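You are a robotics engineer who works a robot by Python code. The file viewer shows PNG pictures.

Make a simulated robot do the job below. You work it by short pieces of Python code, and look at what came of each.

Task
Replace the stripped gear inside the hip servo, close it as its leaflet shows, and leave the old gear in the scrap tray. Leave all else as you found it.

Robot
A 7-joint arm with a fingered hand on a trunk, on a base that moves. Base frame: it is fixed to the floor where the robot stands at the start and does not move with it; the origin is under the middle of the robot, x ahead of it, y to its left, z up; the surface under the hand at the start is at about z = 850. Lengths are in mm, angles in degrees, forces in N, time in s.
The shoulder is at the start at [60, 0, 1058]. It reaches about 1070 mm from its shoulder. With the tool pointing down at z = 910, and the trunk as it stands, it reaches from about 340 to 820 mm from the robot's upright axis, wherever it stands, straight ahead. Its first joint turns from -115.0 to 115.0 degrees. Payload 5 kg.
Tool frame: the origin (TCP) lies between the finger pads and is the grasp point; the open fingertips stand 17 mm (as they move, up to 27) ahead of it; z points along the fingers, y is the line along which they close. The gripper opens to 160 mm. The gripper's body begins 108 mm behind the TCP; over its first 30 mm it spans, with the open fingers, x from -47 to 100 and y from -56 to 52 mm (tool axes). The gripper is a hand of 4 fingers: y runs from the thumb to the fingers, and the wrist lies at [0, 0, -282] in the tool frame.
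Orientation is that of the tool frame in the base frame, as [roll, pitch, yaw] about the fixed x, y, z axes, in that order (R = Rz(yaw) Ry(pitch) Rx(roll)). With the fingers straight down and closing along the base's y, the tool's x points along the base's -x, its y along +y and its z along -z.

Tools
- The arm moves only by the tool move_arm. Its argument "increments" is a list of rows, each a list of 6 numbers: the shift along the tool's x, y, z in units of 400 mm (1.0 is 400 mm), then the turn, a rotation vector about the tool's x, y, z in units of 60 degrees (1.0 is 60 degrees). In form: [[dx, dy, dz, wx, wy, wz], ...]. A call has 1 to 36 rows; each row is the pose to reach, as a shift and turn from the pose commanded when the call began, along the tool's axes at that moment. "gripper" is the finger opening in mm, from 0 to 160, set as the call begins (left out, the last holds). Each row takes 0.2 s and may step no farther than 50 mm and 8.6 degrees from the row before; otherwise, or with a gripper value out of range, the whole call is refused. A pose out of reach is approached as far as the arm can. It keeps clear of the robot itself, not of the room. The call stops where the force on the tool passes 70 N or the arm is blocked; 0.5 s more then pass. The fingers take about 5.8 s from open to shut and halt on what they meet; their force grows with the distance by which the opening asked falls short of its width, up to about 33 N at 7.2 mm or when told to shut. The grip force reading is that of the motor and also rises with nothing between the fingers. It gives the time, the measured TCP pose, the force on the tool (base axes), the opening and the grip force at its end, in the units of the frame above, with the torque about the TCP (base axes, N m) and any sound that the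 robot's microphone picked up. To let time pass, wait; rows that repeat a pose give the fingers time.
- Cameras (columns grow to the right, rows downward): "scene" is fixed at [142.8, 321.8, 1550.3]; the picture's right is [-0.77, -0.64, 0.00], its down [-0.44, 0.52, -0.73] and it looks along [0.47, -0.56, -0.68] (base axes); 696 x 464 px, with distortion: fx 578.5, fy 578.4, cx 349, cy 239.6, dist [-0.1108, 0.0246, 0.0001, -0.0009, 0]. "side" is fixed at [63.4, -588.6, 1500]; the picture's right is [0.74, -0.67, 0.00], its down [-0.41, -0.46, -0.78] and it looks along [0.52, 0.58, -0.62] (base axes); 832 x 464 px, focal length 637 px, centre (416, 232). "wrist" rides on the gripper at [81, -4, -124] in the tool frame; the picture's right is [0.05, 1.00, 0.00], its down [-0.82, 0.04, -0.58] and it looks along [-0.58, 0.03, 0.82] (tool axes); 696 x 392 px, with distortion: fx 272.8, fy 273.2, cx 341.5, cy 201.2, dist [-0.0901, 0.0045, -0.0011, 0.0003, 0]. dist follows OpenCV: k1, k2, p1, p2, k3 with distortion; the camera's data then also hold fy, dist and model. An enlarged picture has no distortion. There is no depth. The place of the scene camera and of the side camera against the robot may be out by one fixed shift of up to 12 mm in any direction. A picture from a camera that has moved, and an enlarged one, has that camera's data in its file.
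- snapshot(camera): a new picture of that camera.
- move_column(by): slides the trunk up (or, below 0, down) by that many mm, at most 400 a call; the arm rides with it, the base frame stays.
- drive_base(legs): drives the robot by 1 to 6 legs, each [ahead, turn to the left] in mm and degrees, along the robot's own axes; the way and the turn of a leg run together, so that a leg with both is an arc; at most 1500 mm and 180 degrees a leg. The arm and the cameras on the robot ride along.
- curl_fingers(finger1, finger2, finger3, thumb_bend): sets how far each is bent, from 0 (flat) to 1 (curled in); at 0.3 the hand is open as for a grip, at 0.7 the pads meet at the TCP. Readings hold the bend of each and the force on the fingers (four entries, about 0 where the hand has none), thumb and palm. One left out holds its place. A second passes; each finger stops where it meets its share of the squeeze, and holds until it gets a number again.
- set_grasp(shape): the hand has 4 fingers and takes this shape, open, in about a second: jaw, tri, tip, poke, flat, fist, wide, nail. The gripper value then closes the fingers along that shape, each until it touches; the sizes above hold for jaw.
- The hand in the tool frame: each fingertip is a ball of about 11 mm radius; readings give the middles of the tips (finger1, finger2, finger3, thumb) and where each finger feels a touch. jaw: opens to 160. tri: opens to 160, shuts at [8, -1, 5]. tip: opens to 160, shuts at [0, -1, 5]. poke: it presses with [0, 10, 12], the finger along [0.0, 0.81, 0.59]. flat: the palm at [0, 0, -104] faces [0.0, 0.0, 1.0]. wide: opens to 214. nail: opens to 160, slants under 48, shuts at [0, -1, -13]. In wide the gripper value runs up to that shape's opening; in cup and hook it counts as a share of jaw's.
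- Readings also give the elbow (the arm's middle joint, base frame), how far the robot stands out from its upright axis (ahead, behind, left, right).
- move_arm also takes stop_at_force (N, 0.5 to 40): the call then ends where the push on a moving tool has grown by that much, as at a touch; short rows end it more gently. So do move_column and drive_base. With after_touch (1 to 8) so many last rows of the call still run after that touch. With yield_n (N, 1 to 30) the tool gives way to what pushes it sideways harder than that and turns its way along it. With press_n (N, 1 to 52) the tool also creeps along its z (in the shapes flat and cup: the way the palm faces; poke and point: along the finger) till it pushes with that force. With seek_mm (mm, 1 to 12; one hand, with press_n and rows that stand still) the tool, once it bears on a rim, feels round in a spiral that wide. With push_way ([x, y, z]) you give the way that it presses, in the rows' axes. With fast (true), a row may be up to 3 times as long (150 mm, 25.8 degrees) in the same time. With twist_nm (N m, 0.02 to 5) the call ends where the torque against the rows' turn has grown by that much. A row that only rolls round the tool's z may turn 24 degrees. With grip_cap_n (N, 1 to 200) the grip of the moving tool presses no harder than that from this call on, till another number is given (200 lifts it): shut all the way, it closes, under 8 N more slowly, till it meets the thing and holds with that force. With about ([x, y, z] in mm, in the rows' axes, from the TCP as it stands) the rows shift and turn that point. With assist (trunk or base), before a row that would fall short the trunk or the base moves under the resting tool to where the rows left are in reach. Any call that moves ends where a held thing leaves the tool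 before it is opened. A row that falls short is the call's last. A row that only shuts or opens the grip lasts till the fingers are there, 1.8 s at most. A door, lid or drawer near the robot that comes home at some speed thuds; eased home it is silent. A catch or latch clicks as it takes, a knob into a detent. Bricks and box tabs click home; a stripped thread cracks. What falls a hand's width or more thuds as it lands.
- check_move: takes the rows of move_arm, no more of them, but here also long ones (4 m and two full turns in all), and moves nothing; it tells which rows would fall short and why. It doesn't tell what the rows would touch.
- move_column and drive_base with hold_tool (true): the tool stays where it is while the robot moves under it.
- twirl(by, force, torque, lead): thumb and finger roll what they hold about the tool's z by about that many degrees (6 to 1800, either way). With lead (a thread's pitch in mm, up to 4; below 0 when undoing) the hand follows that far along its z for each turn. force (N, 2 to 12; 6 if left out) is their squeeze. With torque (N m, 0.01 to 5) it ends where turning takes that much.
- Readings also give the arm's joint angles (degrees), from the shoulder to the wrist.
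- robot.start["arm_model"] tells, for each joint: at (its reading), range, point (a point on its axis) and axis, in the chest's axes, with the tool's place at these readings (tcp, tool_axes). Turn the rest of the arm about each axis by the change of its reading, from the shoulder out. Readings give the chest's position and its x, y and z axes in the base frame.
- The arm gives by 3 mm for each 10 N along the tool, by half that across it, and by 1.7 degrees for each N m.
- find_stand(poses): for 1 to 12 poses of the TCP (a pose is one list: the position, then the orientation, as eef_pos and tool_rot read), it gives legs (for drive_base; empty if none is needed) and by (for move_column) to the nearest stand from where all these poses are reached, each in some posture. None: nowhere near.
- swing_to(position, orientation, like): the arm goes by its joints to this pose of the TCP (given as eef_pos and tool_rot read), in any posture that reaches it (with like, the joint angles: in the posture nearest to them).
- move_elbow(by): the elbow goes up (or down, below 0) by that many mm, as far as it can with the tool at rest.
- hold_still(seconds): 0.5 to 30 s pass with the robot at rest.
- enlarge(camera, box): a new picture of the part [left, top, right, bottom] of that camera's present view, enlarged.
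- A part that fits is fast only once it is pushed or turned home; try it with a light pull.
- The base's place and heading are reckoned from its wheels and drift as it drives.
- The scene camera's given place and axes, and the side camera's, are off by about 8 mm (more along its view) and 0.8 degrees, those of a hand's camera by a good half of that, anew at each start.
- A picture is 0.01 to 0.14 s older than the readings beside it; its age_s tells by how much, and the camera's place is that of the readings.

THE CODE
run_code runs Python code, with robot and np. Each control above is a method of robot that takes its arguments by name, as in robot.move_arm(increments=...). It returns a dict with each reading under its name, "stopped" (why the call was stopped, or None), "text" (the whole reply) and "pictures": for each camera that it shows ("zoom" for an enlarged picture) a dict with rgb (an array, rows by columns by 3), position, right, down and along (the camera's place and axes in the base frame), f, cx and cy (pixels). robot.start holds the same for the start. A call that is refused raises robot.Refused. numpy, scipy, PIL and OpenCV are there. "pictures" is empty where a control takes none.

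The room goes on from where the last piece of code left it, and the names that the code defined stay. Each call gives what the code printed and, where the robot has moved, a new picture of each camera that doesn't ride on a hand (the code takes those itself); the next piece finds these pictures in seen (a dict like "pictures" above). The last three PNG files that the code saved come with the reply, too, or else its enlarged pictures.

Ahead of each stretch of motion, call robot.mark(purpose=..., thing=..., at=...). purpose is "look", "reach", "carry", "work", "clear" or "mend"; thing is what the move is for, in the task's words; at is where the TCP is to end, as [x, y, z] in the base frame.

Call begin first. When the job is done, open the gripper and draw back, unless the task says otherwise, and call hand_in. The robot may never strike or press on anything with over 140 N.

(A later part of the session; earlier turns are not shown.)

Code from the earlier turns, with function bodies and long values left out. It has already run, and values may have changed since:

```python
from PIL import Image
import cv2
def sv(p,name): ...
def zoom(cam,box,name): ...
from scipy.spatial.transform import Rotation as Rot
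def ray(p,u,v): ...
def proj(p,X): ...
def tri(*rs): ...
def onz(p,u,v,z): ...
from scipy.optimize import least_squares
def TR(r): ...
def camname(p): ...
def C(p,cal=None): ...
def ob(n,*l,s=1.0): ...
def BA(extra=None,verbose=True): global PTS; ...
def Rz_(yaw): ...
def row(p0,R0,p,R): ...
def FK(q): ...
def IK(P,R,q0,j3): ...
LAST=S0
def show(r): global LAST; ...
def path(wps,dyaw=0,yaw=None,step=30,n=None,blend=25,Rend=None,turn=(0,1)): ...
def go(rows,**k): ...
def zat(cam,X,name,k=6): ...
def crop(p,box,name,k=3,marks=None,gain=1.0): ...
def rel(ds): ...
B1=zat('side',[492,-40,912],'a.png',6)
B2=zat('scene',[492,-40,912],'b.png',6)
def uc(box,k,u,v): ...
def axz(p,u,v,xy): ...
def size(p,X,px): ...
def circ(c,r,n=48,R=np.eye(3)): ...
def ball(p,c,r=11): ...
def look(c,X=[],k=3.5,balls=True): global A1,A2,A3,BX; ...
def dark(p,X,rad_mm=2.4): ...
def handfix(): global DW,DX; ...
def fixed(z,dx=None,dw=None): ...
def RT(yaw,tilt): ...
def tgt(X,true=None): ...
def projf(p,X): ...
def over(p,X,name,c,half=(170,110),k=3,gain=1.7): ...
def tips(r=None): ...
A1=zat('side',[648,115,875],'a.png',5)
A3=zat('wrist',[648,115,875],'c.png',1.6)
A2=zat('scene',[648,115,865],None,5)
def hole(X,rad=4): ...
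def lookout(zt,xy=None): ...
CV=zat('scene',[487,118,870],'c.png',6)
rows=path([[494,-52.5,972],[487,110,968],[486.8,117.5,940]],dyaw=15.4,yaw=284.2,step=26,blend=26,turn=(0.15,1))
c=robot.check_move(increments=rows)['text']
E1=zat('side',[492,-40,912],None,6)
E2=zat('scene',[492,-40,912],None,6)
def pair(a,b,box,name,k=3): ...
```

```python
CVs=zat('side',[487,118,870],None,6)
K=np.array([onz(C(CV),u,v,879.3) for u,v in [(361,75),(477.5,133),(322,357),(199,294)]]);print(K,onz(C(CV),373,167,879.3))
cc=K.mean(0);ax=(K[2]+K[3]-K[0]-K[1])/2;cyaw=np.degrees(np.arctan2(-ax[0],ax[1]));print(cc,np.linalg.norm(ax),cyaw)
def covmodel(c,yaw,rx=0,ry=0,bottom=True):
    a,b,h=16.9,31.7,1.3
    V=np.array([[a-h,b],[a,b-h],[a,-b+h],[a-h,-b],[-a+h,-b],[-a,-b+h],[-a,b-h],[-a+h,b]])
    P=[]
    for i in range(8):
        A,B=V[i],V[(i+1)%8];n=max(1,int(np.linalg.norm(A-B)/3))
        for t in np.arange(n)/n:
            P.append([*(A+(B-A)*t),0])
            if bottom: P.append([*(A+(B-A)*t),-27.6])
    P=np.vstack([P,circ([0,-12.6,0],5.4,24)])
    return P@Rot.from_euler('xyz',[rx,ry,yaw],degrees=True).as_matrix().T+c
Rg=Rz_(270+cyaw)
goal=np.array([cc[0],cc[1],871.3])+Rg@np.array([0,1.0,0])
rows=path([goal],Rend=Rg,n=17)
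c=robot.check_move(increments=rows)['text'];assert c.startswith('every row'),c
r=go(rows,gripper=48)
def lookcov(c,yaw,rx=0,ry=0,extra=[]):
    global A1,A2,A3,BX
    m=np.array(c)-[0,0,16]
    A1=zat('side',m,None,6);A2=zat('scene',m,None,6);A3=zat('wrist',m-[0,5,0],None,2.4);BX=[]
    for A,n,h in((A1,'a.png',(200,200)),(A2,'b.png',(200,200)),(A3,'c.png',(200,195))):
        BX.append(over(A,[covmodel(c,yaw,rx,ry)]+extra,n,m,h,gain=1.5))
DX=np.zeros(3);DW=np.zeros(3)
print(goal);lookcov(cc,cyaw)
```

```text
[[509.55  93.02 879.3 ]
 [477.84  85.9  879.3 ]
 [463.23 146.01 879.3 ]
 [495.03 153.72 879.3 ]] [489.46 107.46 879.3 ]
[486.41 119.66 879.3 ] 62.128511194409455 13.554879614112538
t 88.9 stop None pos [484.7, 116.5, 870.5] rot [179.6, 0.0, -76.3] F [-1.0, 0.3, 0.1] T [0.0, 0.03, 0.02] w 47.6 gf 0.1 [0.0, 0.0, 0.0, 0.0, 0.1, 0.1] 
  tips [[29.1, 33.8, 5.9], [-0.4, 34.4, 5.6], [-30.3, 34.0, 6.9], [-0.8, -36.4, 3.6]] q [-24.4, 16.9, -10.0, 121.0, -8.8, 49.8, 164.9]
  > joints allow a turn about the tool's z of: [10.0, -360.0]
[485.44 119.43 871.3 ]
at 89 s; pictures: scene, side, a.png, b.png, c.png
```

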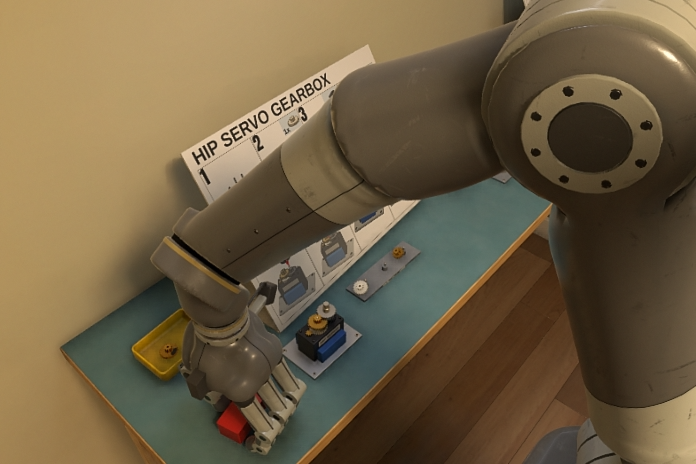

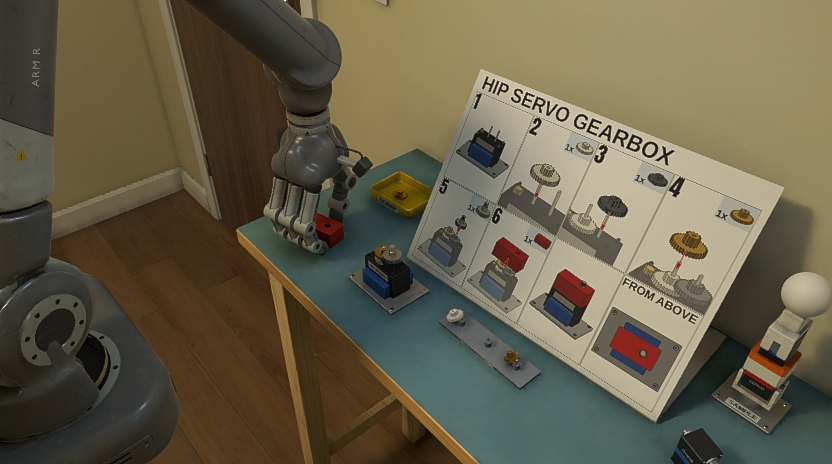

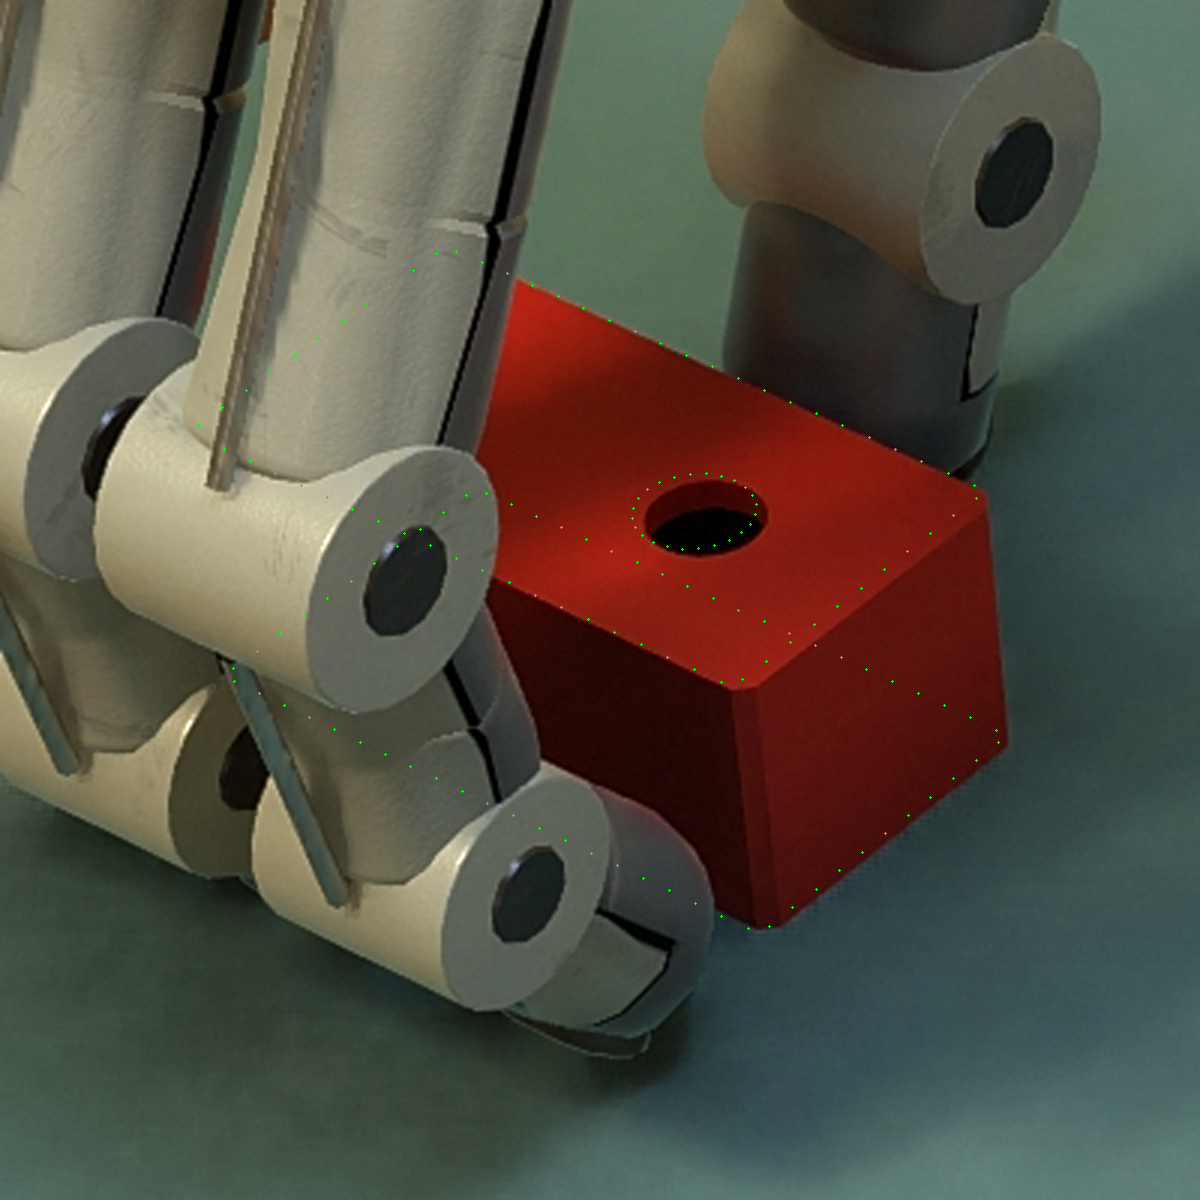

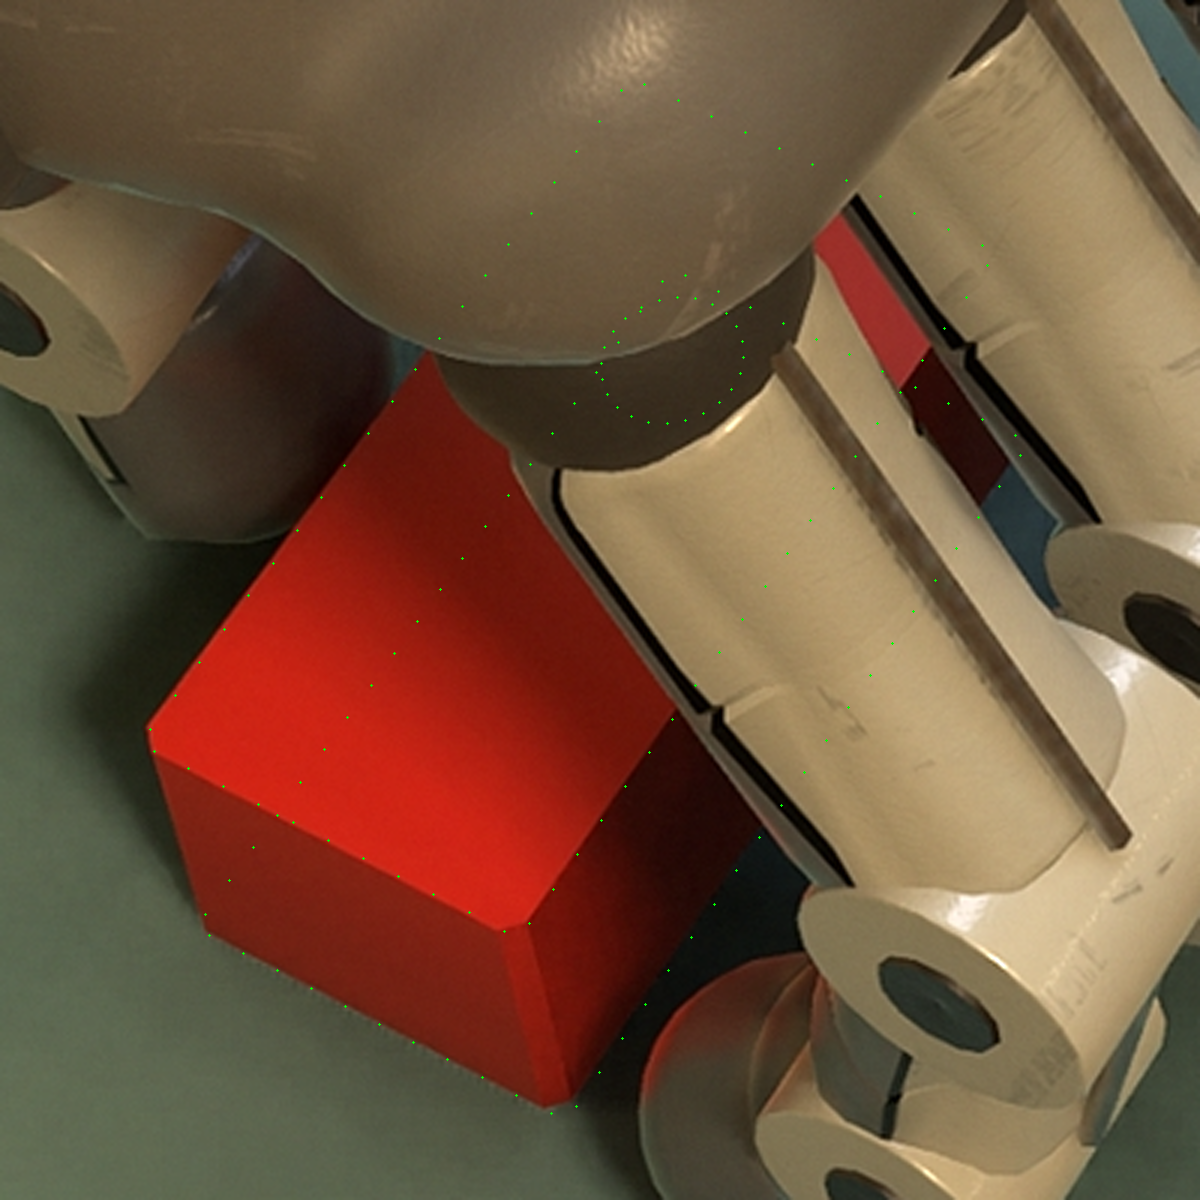

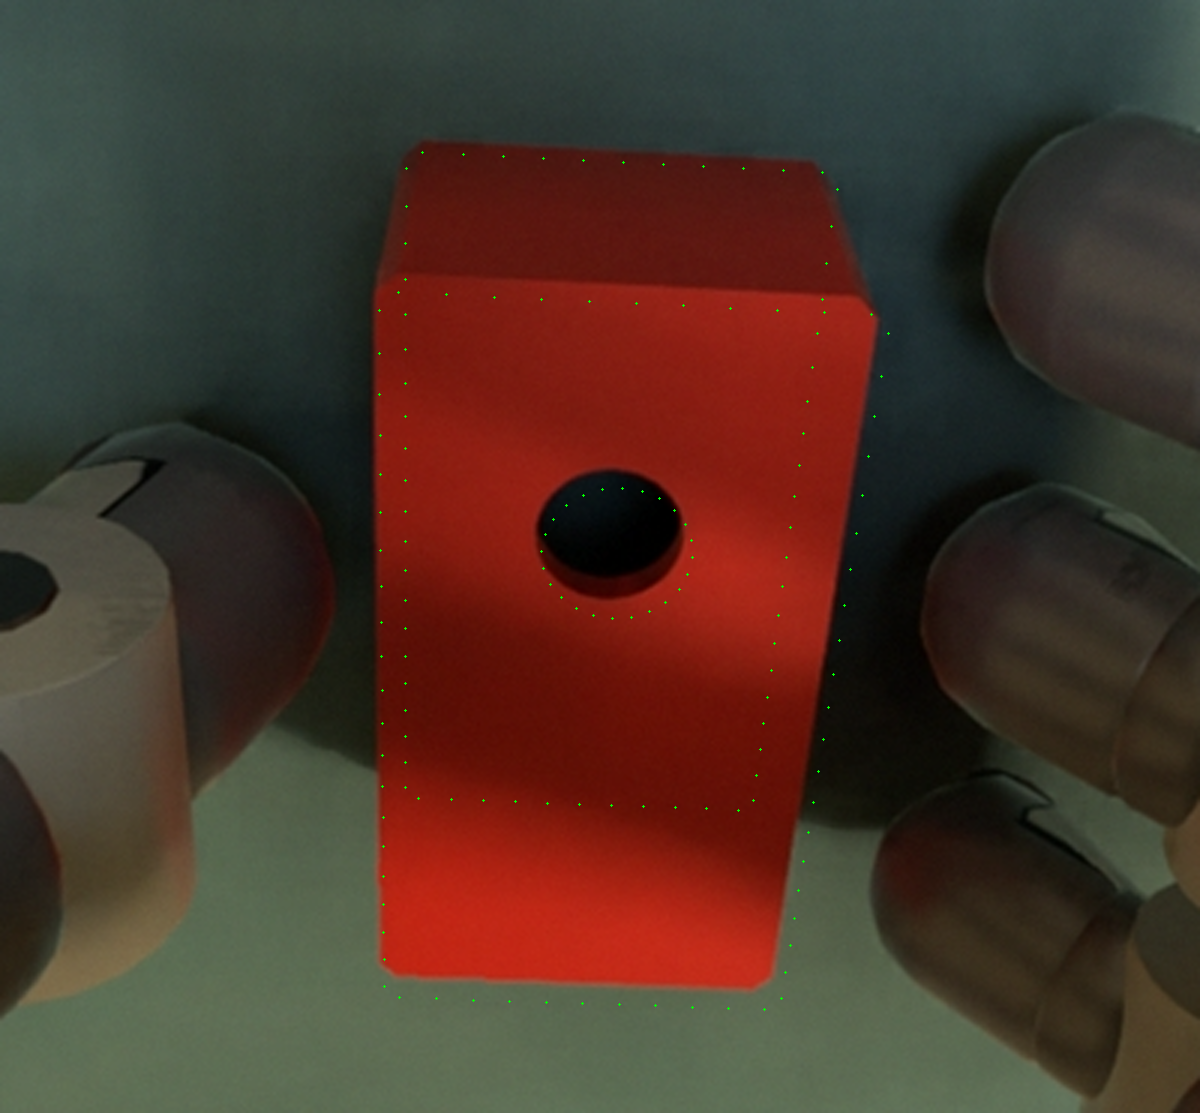

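```python
r=go(rel([[1.6,1.5,0.3]]*5),gripper=20,grip_cap_n=20)
assert 29<r['grip_width']<33 and min(r['finger forces'][:3])>2
robot.mark(purpose='carry',thing='cover of the hip servo',at=[491,-39.3,916])
p,R=TR(LAST)
rows=path([[p[0],p[1]-4,978],[490.9,-39.3,978],[490.9,-39.3,944]],dyaw=-0.9-cyaw,step=28,blend=34,turn=(0.15,0.8))
c=robot.check_move(increments=rows)['text'];assert c.startswith('every row'),c
r=go(rows)
t=handfix()
CC=np.array([491.95,-39.15])
lookcov([*CC,952.5],-0.9)
```

```text
t 89.9 stop None pos [486.9, 119.7, 870.9] rot [179.6, 0.0, -76.3] F [0.3, 0.0, 0.3] T [0.04, 0.0, 0.01] w 31.6 gf 20.3 [5.7, 4.8, 5.7, 0.0, 16.3, 0.0] 
  tips [[29.8, 26.4, 5.9], [0.4, 26.5, 6.1], [-30.4, 26.1, 5.7], [0.9, -25.8, 2.9]] q [-24.5, 17.1, -9.9, 120.6, -8.8, 50.1, 165.0]
  > mean force: [0.08, -0.3, 0.37]
  > touch: [[29.7, 17.7, 5.7], [0.4, 17.9, 4.9], [-30.4, 18.4, 5.6], [0.0, -16.7, 3.2]]
  > joints allow a turn about the tool's z of: [10.0, -360.0]
t 92.9 stop None pos [491.0, -38.4, 943.6] rot [179.7, 0.0, -90.8] F [0.4, -0.1, -0.7] T [0.01, 0.0, -0.01] w 30.8 gf 20.2 [6.1, 5.4, 6.1, 0.1, 17.7, 0.0] 
  tips [[30.0, 25.5, 6.6], [0.4, 26.5, 6.1], [-30.4, 26.1, 5.7], [0.9, -25.8, 2.9]] q [-13.8, 9.3, -20.5, 118.8, -12.7, 61.9, 155.3]
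  > touch: [[30.2, 17.1, 5.5], [-0.2, 17.2, 5.5], [-29.3, 16.9, 5.8], [-0.1, -17.0, 3.2]]
  > joints allow a turn about the tool's z of: [20.0, -330.0]
fix ['s2', 's3'] [-0.24  0.22  1.4  -0.01  0.02 -0.03] res [ 0.7  0.3 -0.6 -0.2] true tcp [490.76 -38.18 945.  ]
at 93 s; pictures: scene, side, a.png, b.png, c.png
```

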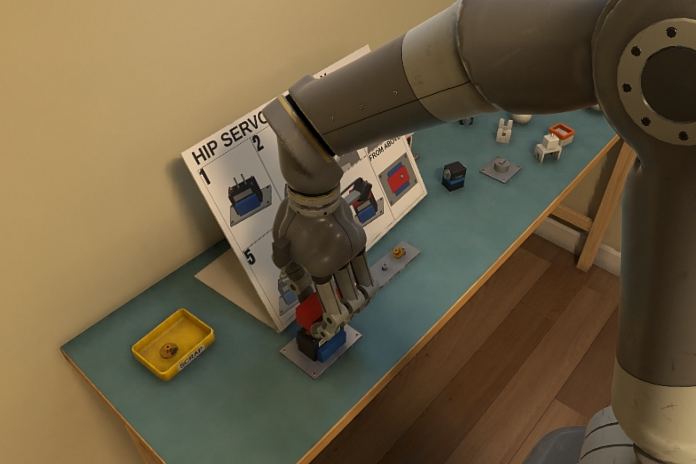

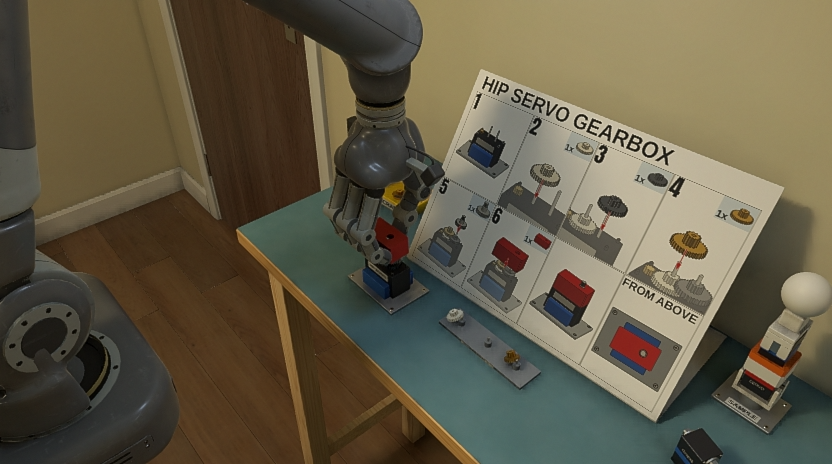

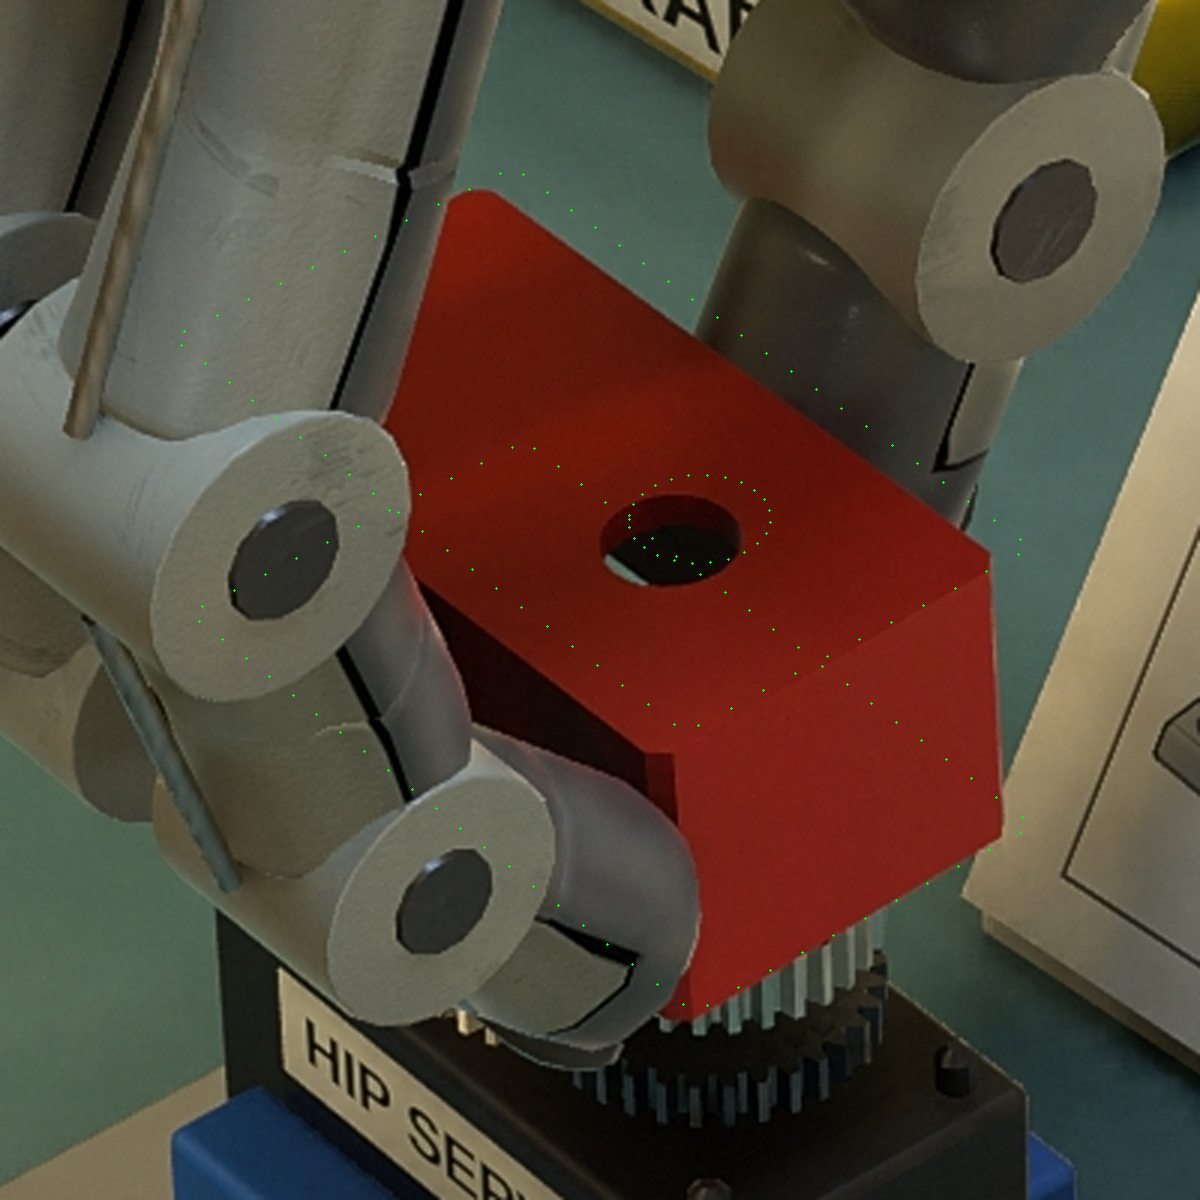

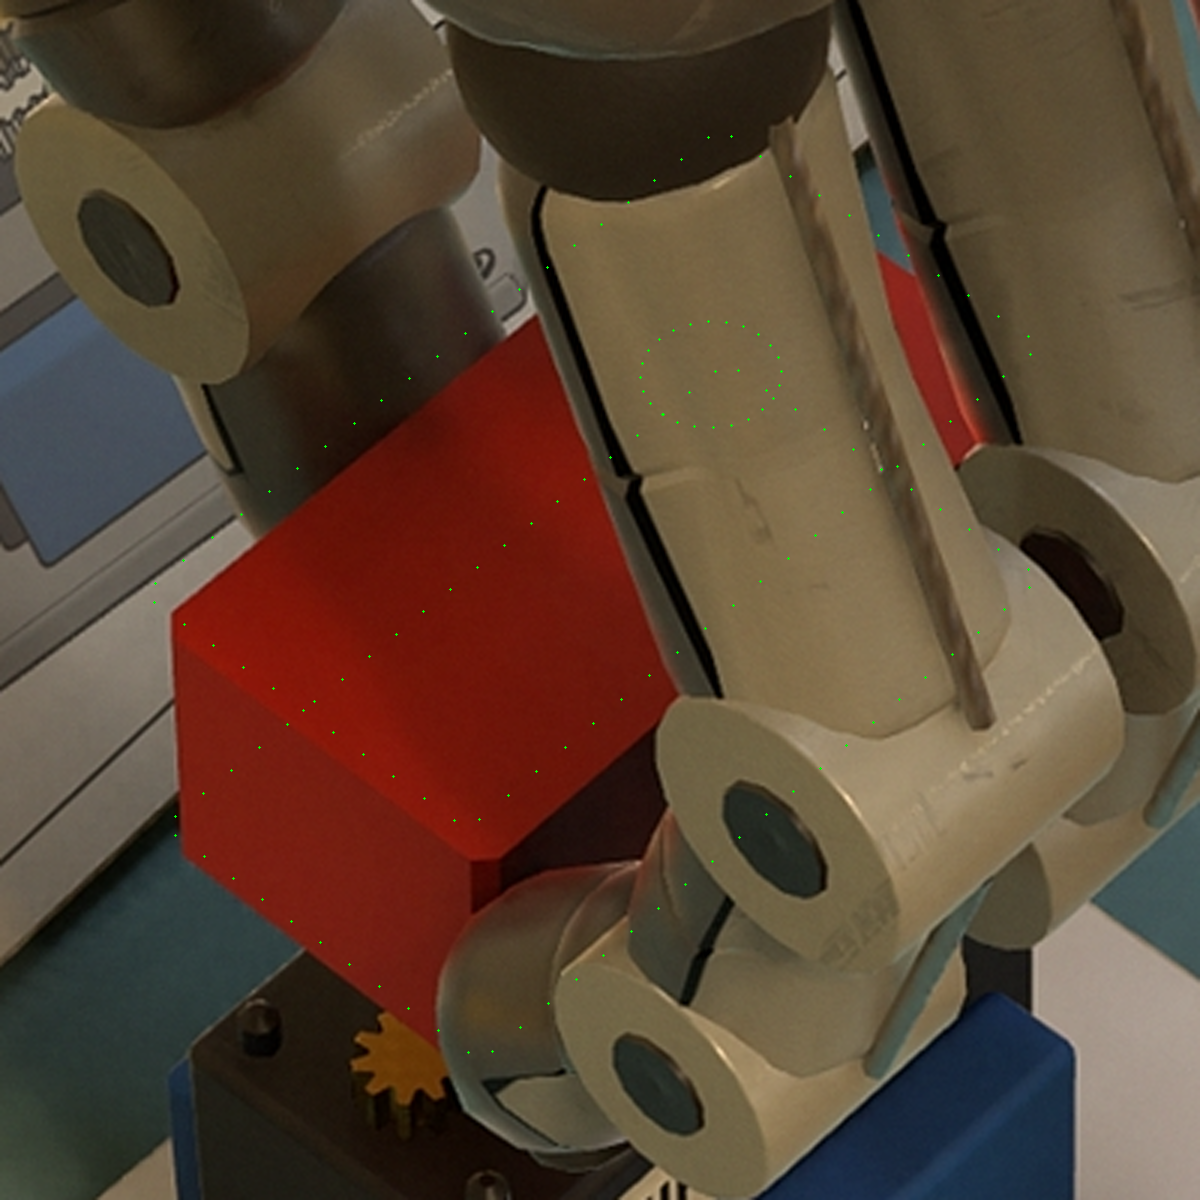

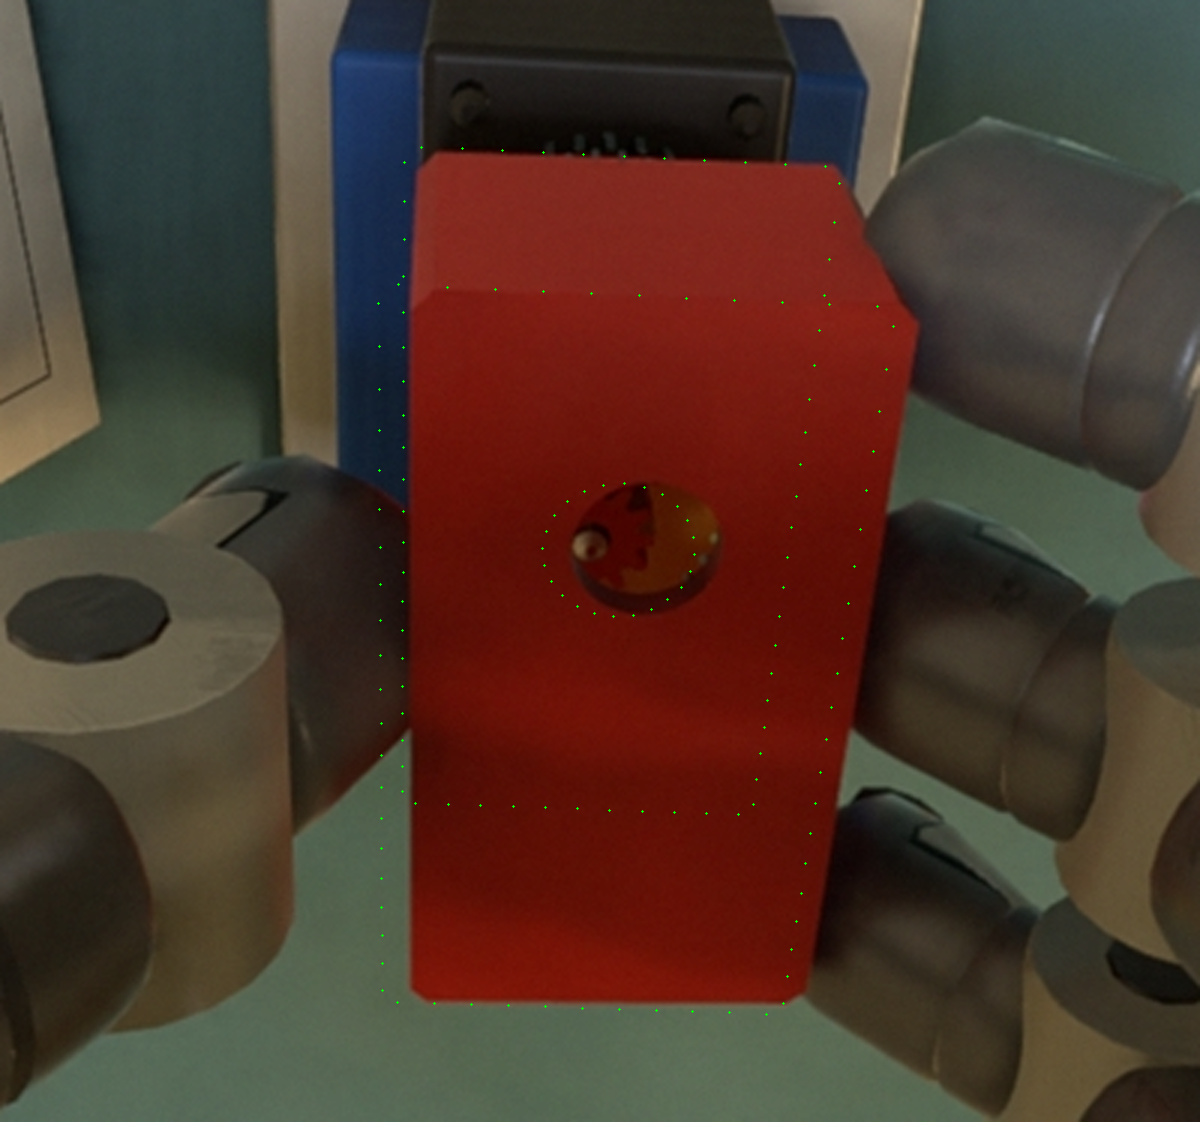

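```python
def cv_pts(a,b,h,Hh):
    V=np.array([[a-h,b],[a,b-h],[a,-b+h],[a-h,-b],[-a+h,-b],[-a,-b+h],[-a,b-h],[-a+h,b]])
    D={f'{i}t':np.r_[V[i],0] for i in range(8)};D.update({f'{i}b':np.r_[V[i],-Hh] for i in range(8)});D['h']=np.array([0,-12.57,0]);return D
def fitcov(meas,x0):
    def res(x):
        D=cv_pts(*x[6:10]);Rm=Rot.from_euler('xyz',x[3:6],degrees=True).as_matrix();r=[]
        for i,(A,m) in enumerate(zip((A1,A2,A3),meas)):
            for k,uv in m.items(): r+=list(projf(A,Rm@D[k]+x[:3]+(x[10:13] if i==2 else 0))[0]-uc(BX[i],3,*uv))
        return np.r_[r,x[10:13]/.7]
    s=least_squares(res,np.r_[x0,16.9,31.7,1.4,27.6,0,0,0]);print(s.x,np.abs(s.fun).max());return s.x
X=fitcov([{'0t':(468,189),'1t':(492,190),'2t':(990,553),'3t':(990,570),'4t':(673,754),'5t':(646,752),'3b':(1001,836),'4b':(690,1020),'h':(670,540)},
{'1t':(171,614),'0t':(171,636),'7t':(471,859),'6t':(498,859),'0b':(184,857)},
{'3t':(436,287),'2t':(412,309),'4t':(900,302),'5t':(918,324),'1t':(412,989),'0t':(430,1002),'7t':(786,1003),'6t':(805,991),'3b':(436,153),'4b':(833,166),'h':(645,547)}],[490,-39,952,0,0,-1])
```

```text
[489.62 -38.38 951.12  -0.03  -2.04  -0.64  16.87  31.83   1.44  26.98   0.12  -0.1   -0.21] 0.873277417158306
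at 93 s; pictures: none, as the robot has not moved
```

```python
CC=np.array([491.95,-39.2]);CY=-0.95
p,R=TR(LAST)
Wc=Rot.from_euler('z',CY,degrees=True).as_matrix()@Rot.from_euler('xyz',X[3:6],degrees=True).as_matrix().T
rows=[[float(v) for v in row(p,R,np.array([*CC,z])+Wc@(p-X[:3]),Wc@R)] for z in (949.5,947,944,941,938)]
robot.mark(purpose='work',thing='cover of the hip servo',at=[493,-39.2,917])
r=go(rows,stop_at_force=3)
t=handfix()
def covmodel(c,yaw,rx=0,ry=0):
    D=cv_pts(16.87,31.83,1.44,27.0);P=[]
    for s in 'tb':
        for i in range(8):
            A,B=D[f'{i}{s}'],D[f'{(i+1)%8}{s}'];n=max(1,int(np.linalg.norm(A-B)/3))
            P+=[A+(B-A)*t for t in np.arange(n)/n]
    P=np.vstack([P,circ([0,-12.57,0],5.4,24)])
    return P@Rot.from_euler('xyz',[rx,ry,yaw],degrees=True).as_matrix().T+c
lookcov([*CC,938],CY)
```

```text
t 94.2 stop None pos [493.9, -39.8, 931.8] rot [177.8, 0.1, -90.7] F [-0.1, -0.2, 0.2] T [0.01, 0.0, 0.03] w 30.8 gf 20.2 [6.2, 5.4, 6.0, 0.0, 17.6, 0.0] 
  tips [[30.0, 25.5, 6.6], [0.4, 26.5, 6.1], [-30.4, 26.1, 5.7], [0.9, -25.8, 2.9]] q [-13.4, 11.9, -20.4, 117.6, -11.9, 62.6, 154.2]
  > touch: [[29.6, 16.9, 6.1], [0.1, 17.1, 5.6], [-29.7, 16.7, 6.2], [0.6, -16.8, 4.5]]
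  > joints allow a turn about the tool's z of: [20.0, -340.0]
fix ['s2', 's3'] [ 1.7   0.11  1.49 -0.01 -0.01 -0.03] res [ 0.5  0.5 -0.8 -0.3] true tcp [495.6  -39.69 933.29]
at 94 s; pictures: scene, side, a.png, b.png, c.png
```

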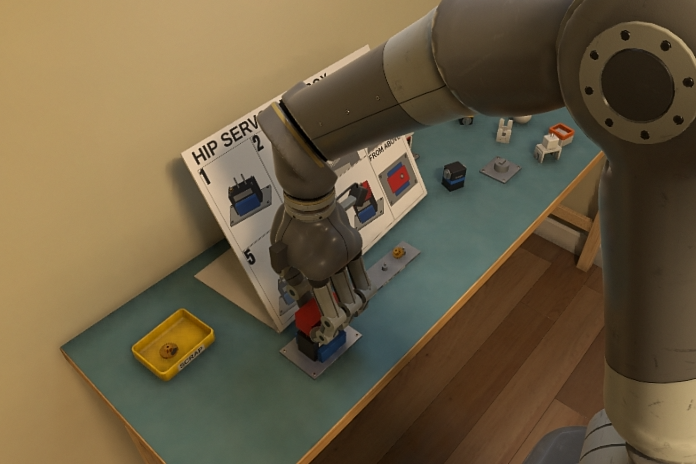

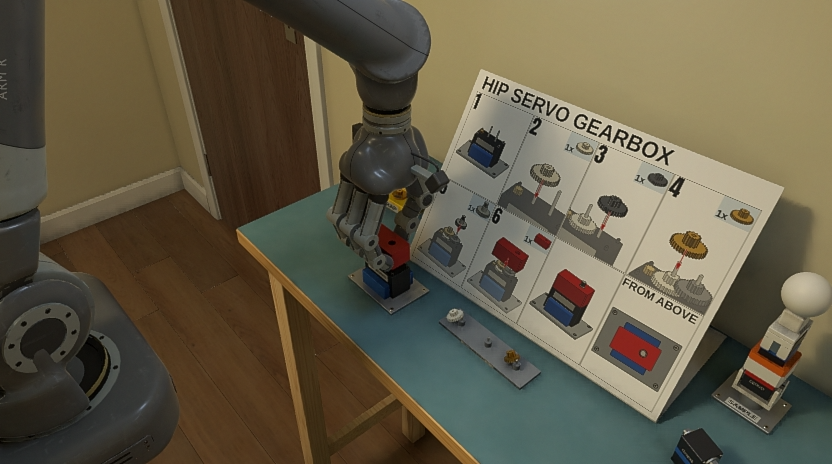

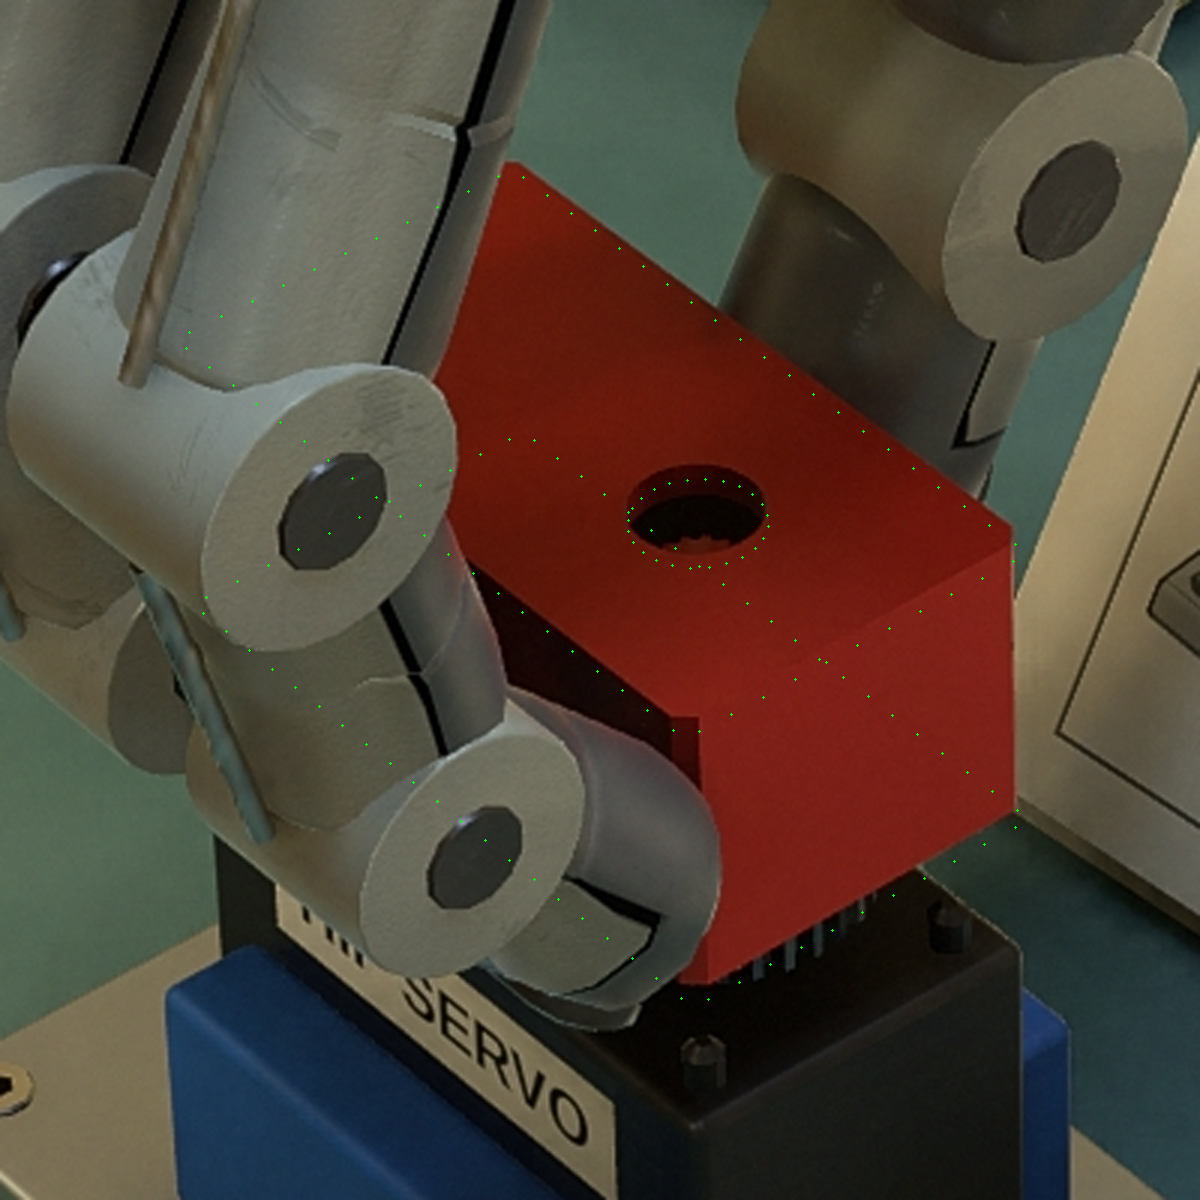

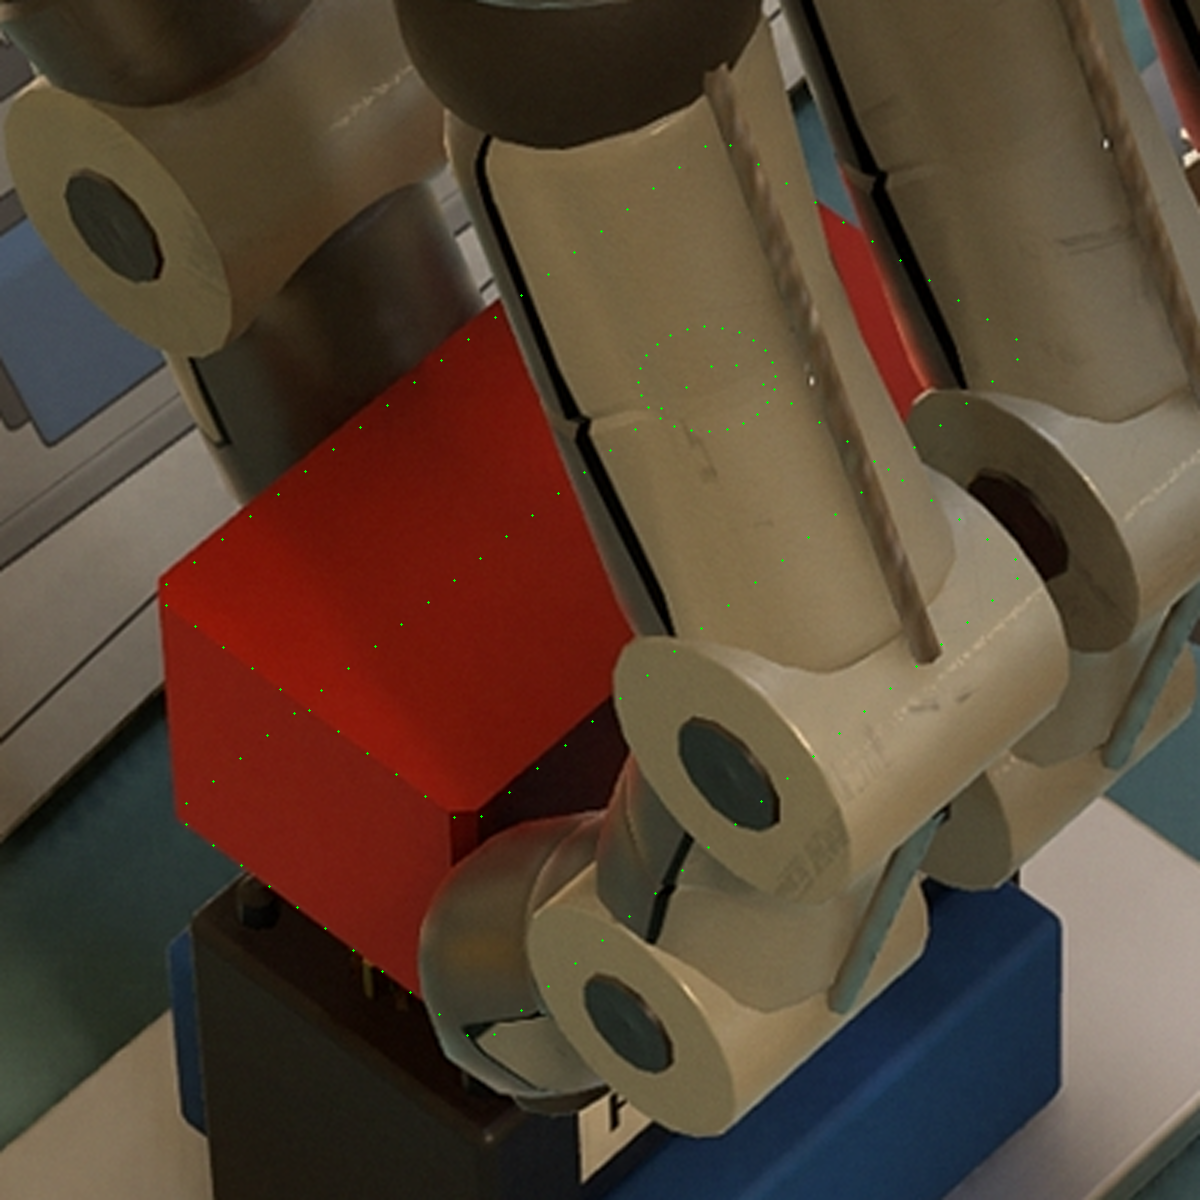

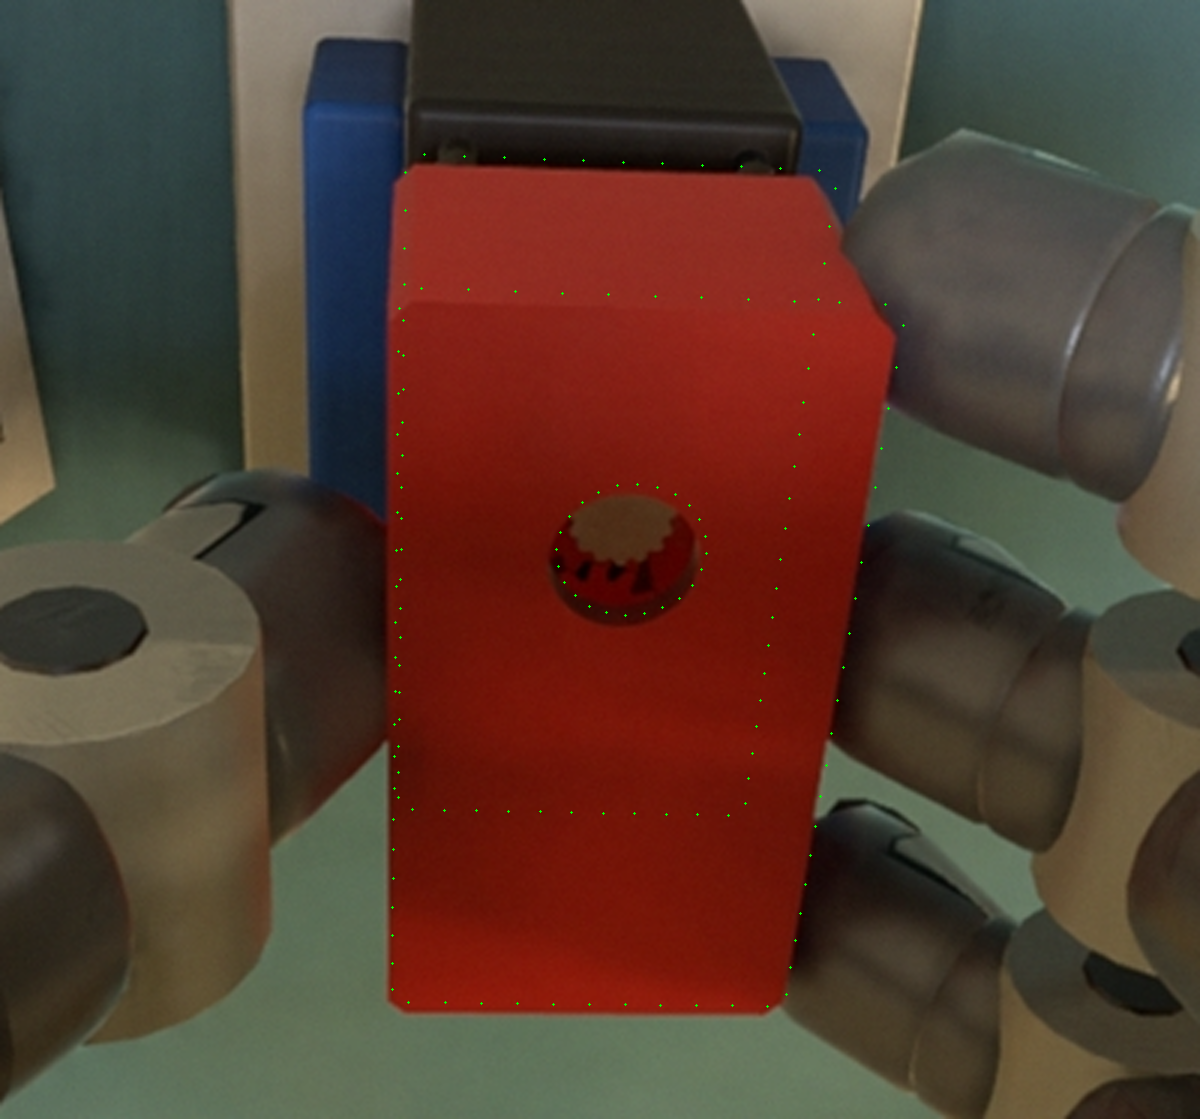

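```python
r=go(rel([[-0.15,-0.3,-z] for z in (2,4,6,8,9.5,11,12,13,14,15)]),stop_at_force=5)
t=handfix()
lookcov([*CC,924.8],CY)
```

```text
t 96.4 stop None pos [493.7, -40.2, 918.6] rot [178.0, 0.2, -90.9] F [-0.9, -0.2, 3.5] T [0.0, 0.0, 0.01] w 30.9 gf 20.1 [6.0, 5.6, 5.9, 0.0, 17.0, 0.0] 
  tips [[30.0, 25.5, 6.6], [-0.6, 24.7, 5.0], [-30.0, 24.9, 6.5], [0.4, -27.0, 3.7]] q [-13.1, 13.1, -20.3, 118.4, -10.6, 60.3, 154.3]
  > touch: [[30.3, 17.7, 6.9], [-0.3, 16.8, 4.8], [-29.5, 16.6, 5.9], [-0.2, -16.5, 4.7]]
  > joints allow a turn about the tool's z of: [20.0, -340.0]
fix ['s2', 's3'] [ 0.2   1.09  0.98  0.01  0.01 -0.09] res [ 0.3  0.9 -0.4 -0.5] true tcp [493.9  -39.11 919.58]
at 96 s; pictures: scene, side, a.png, b.png, c.png
```

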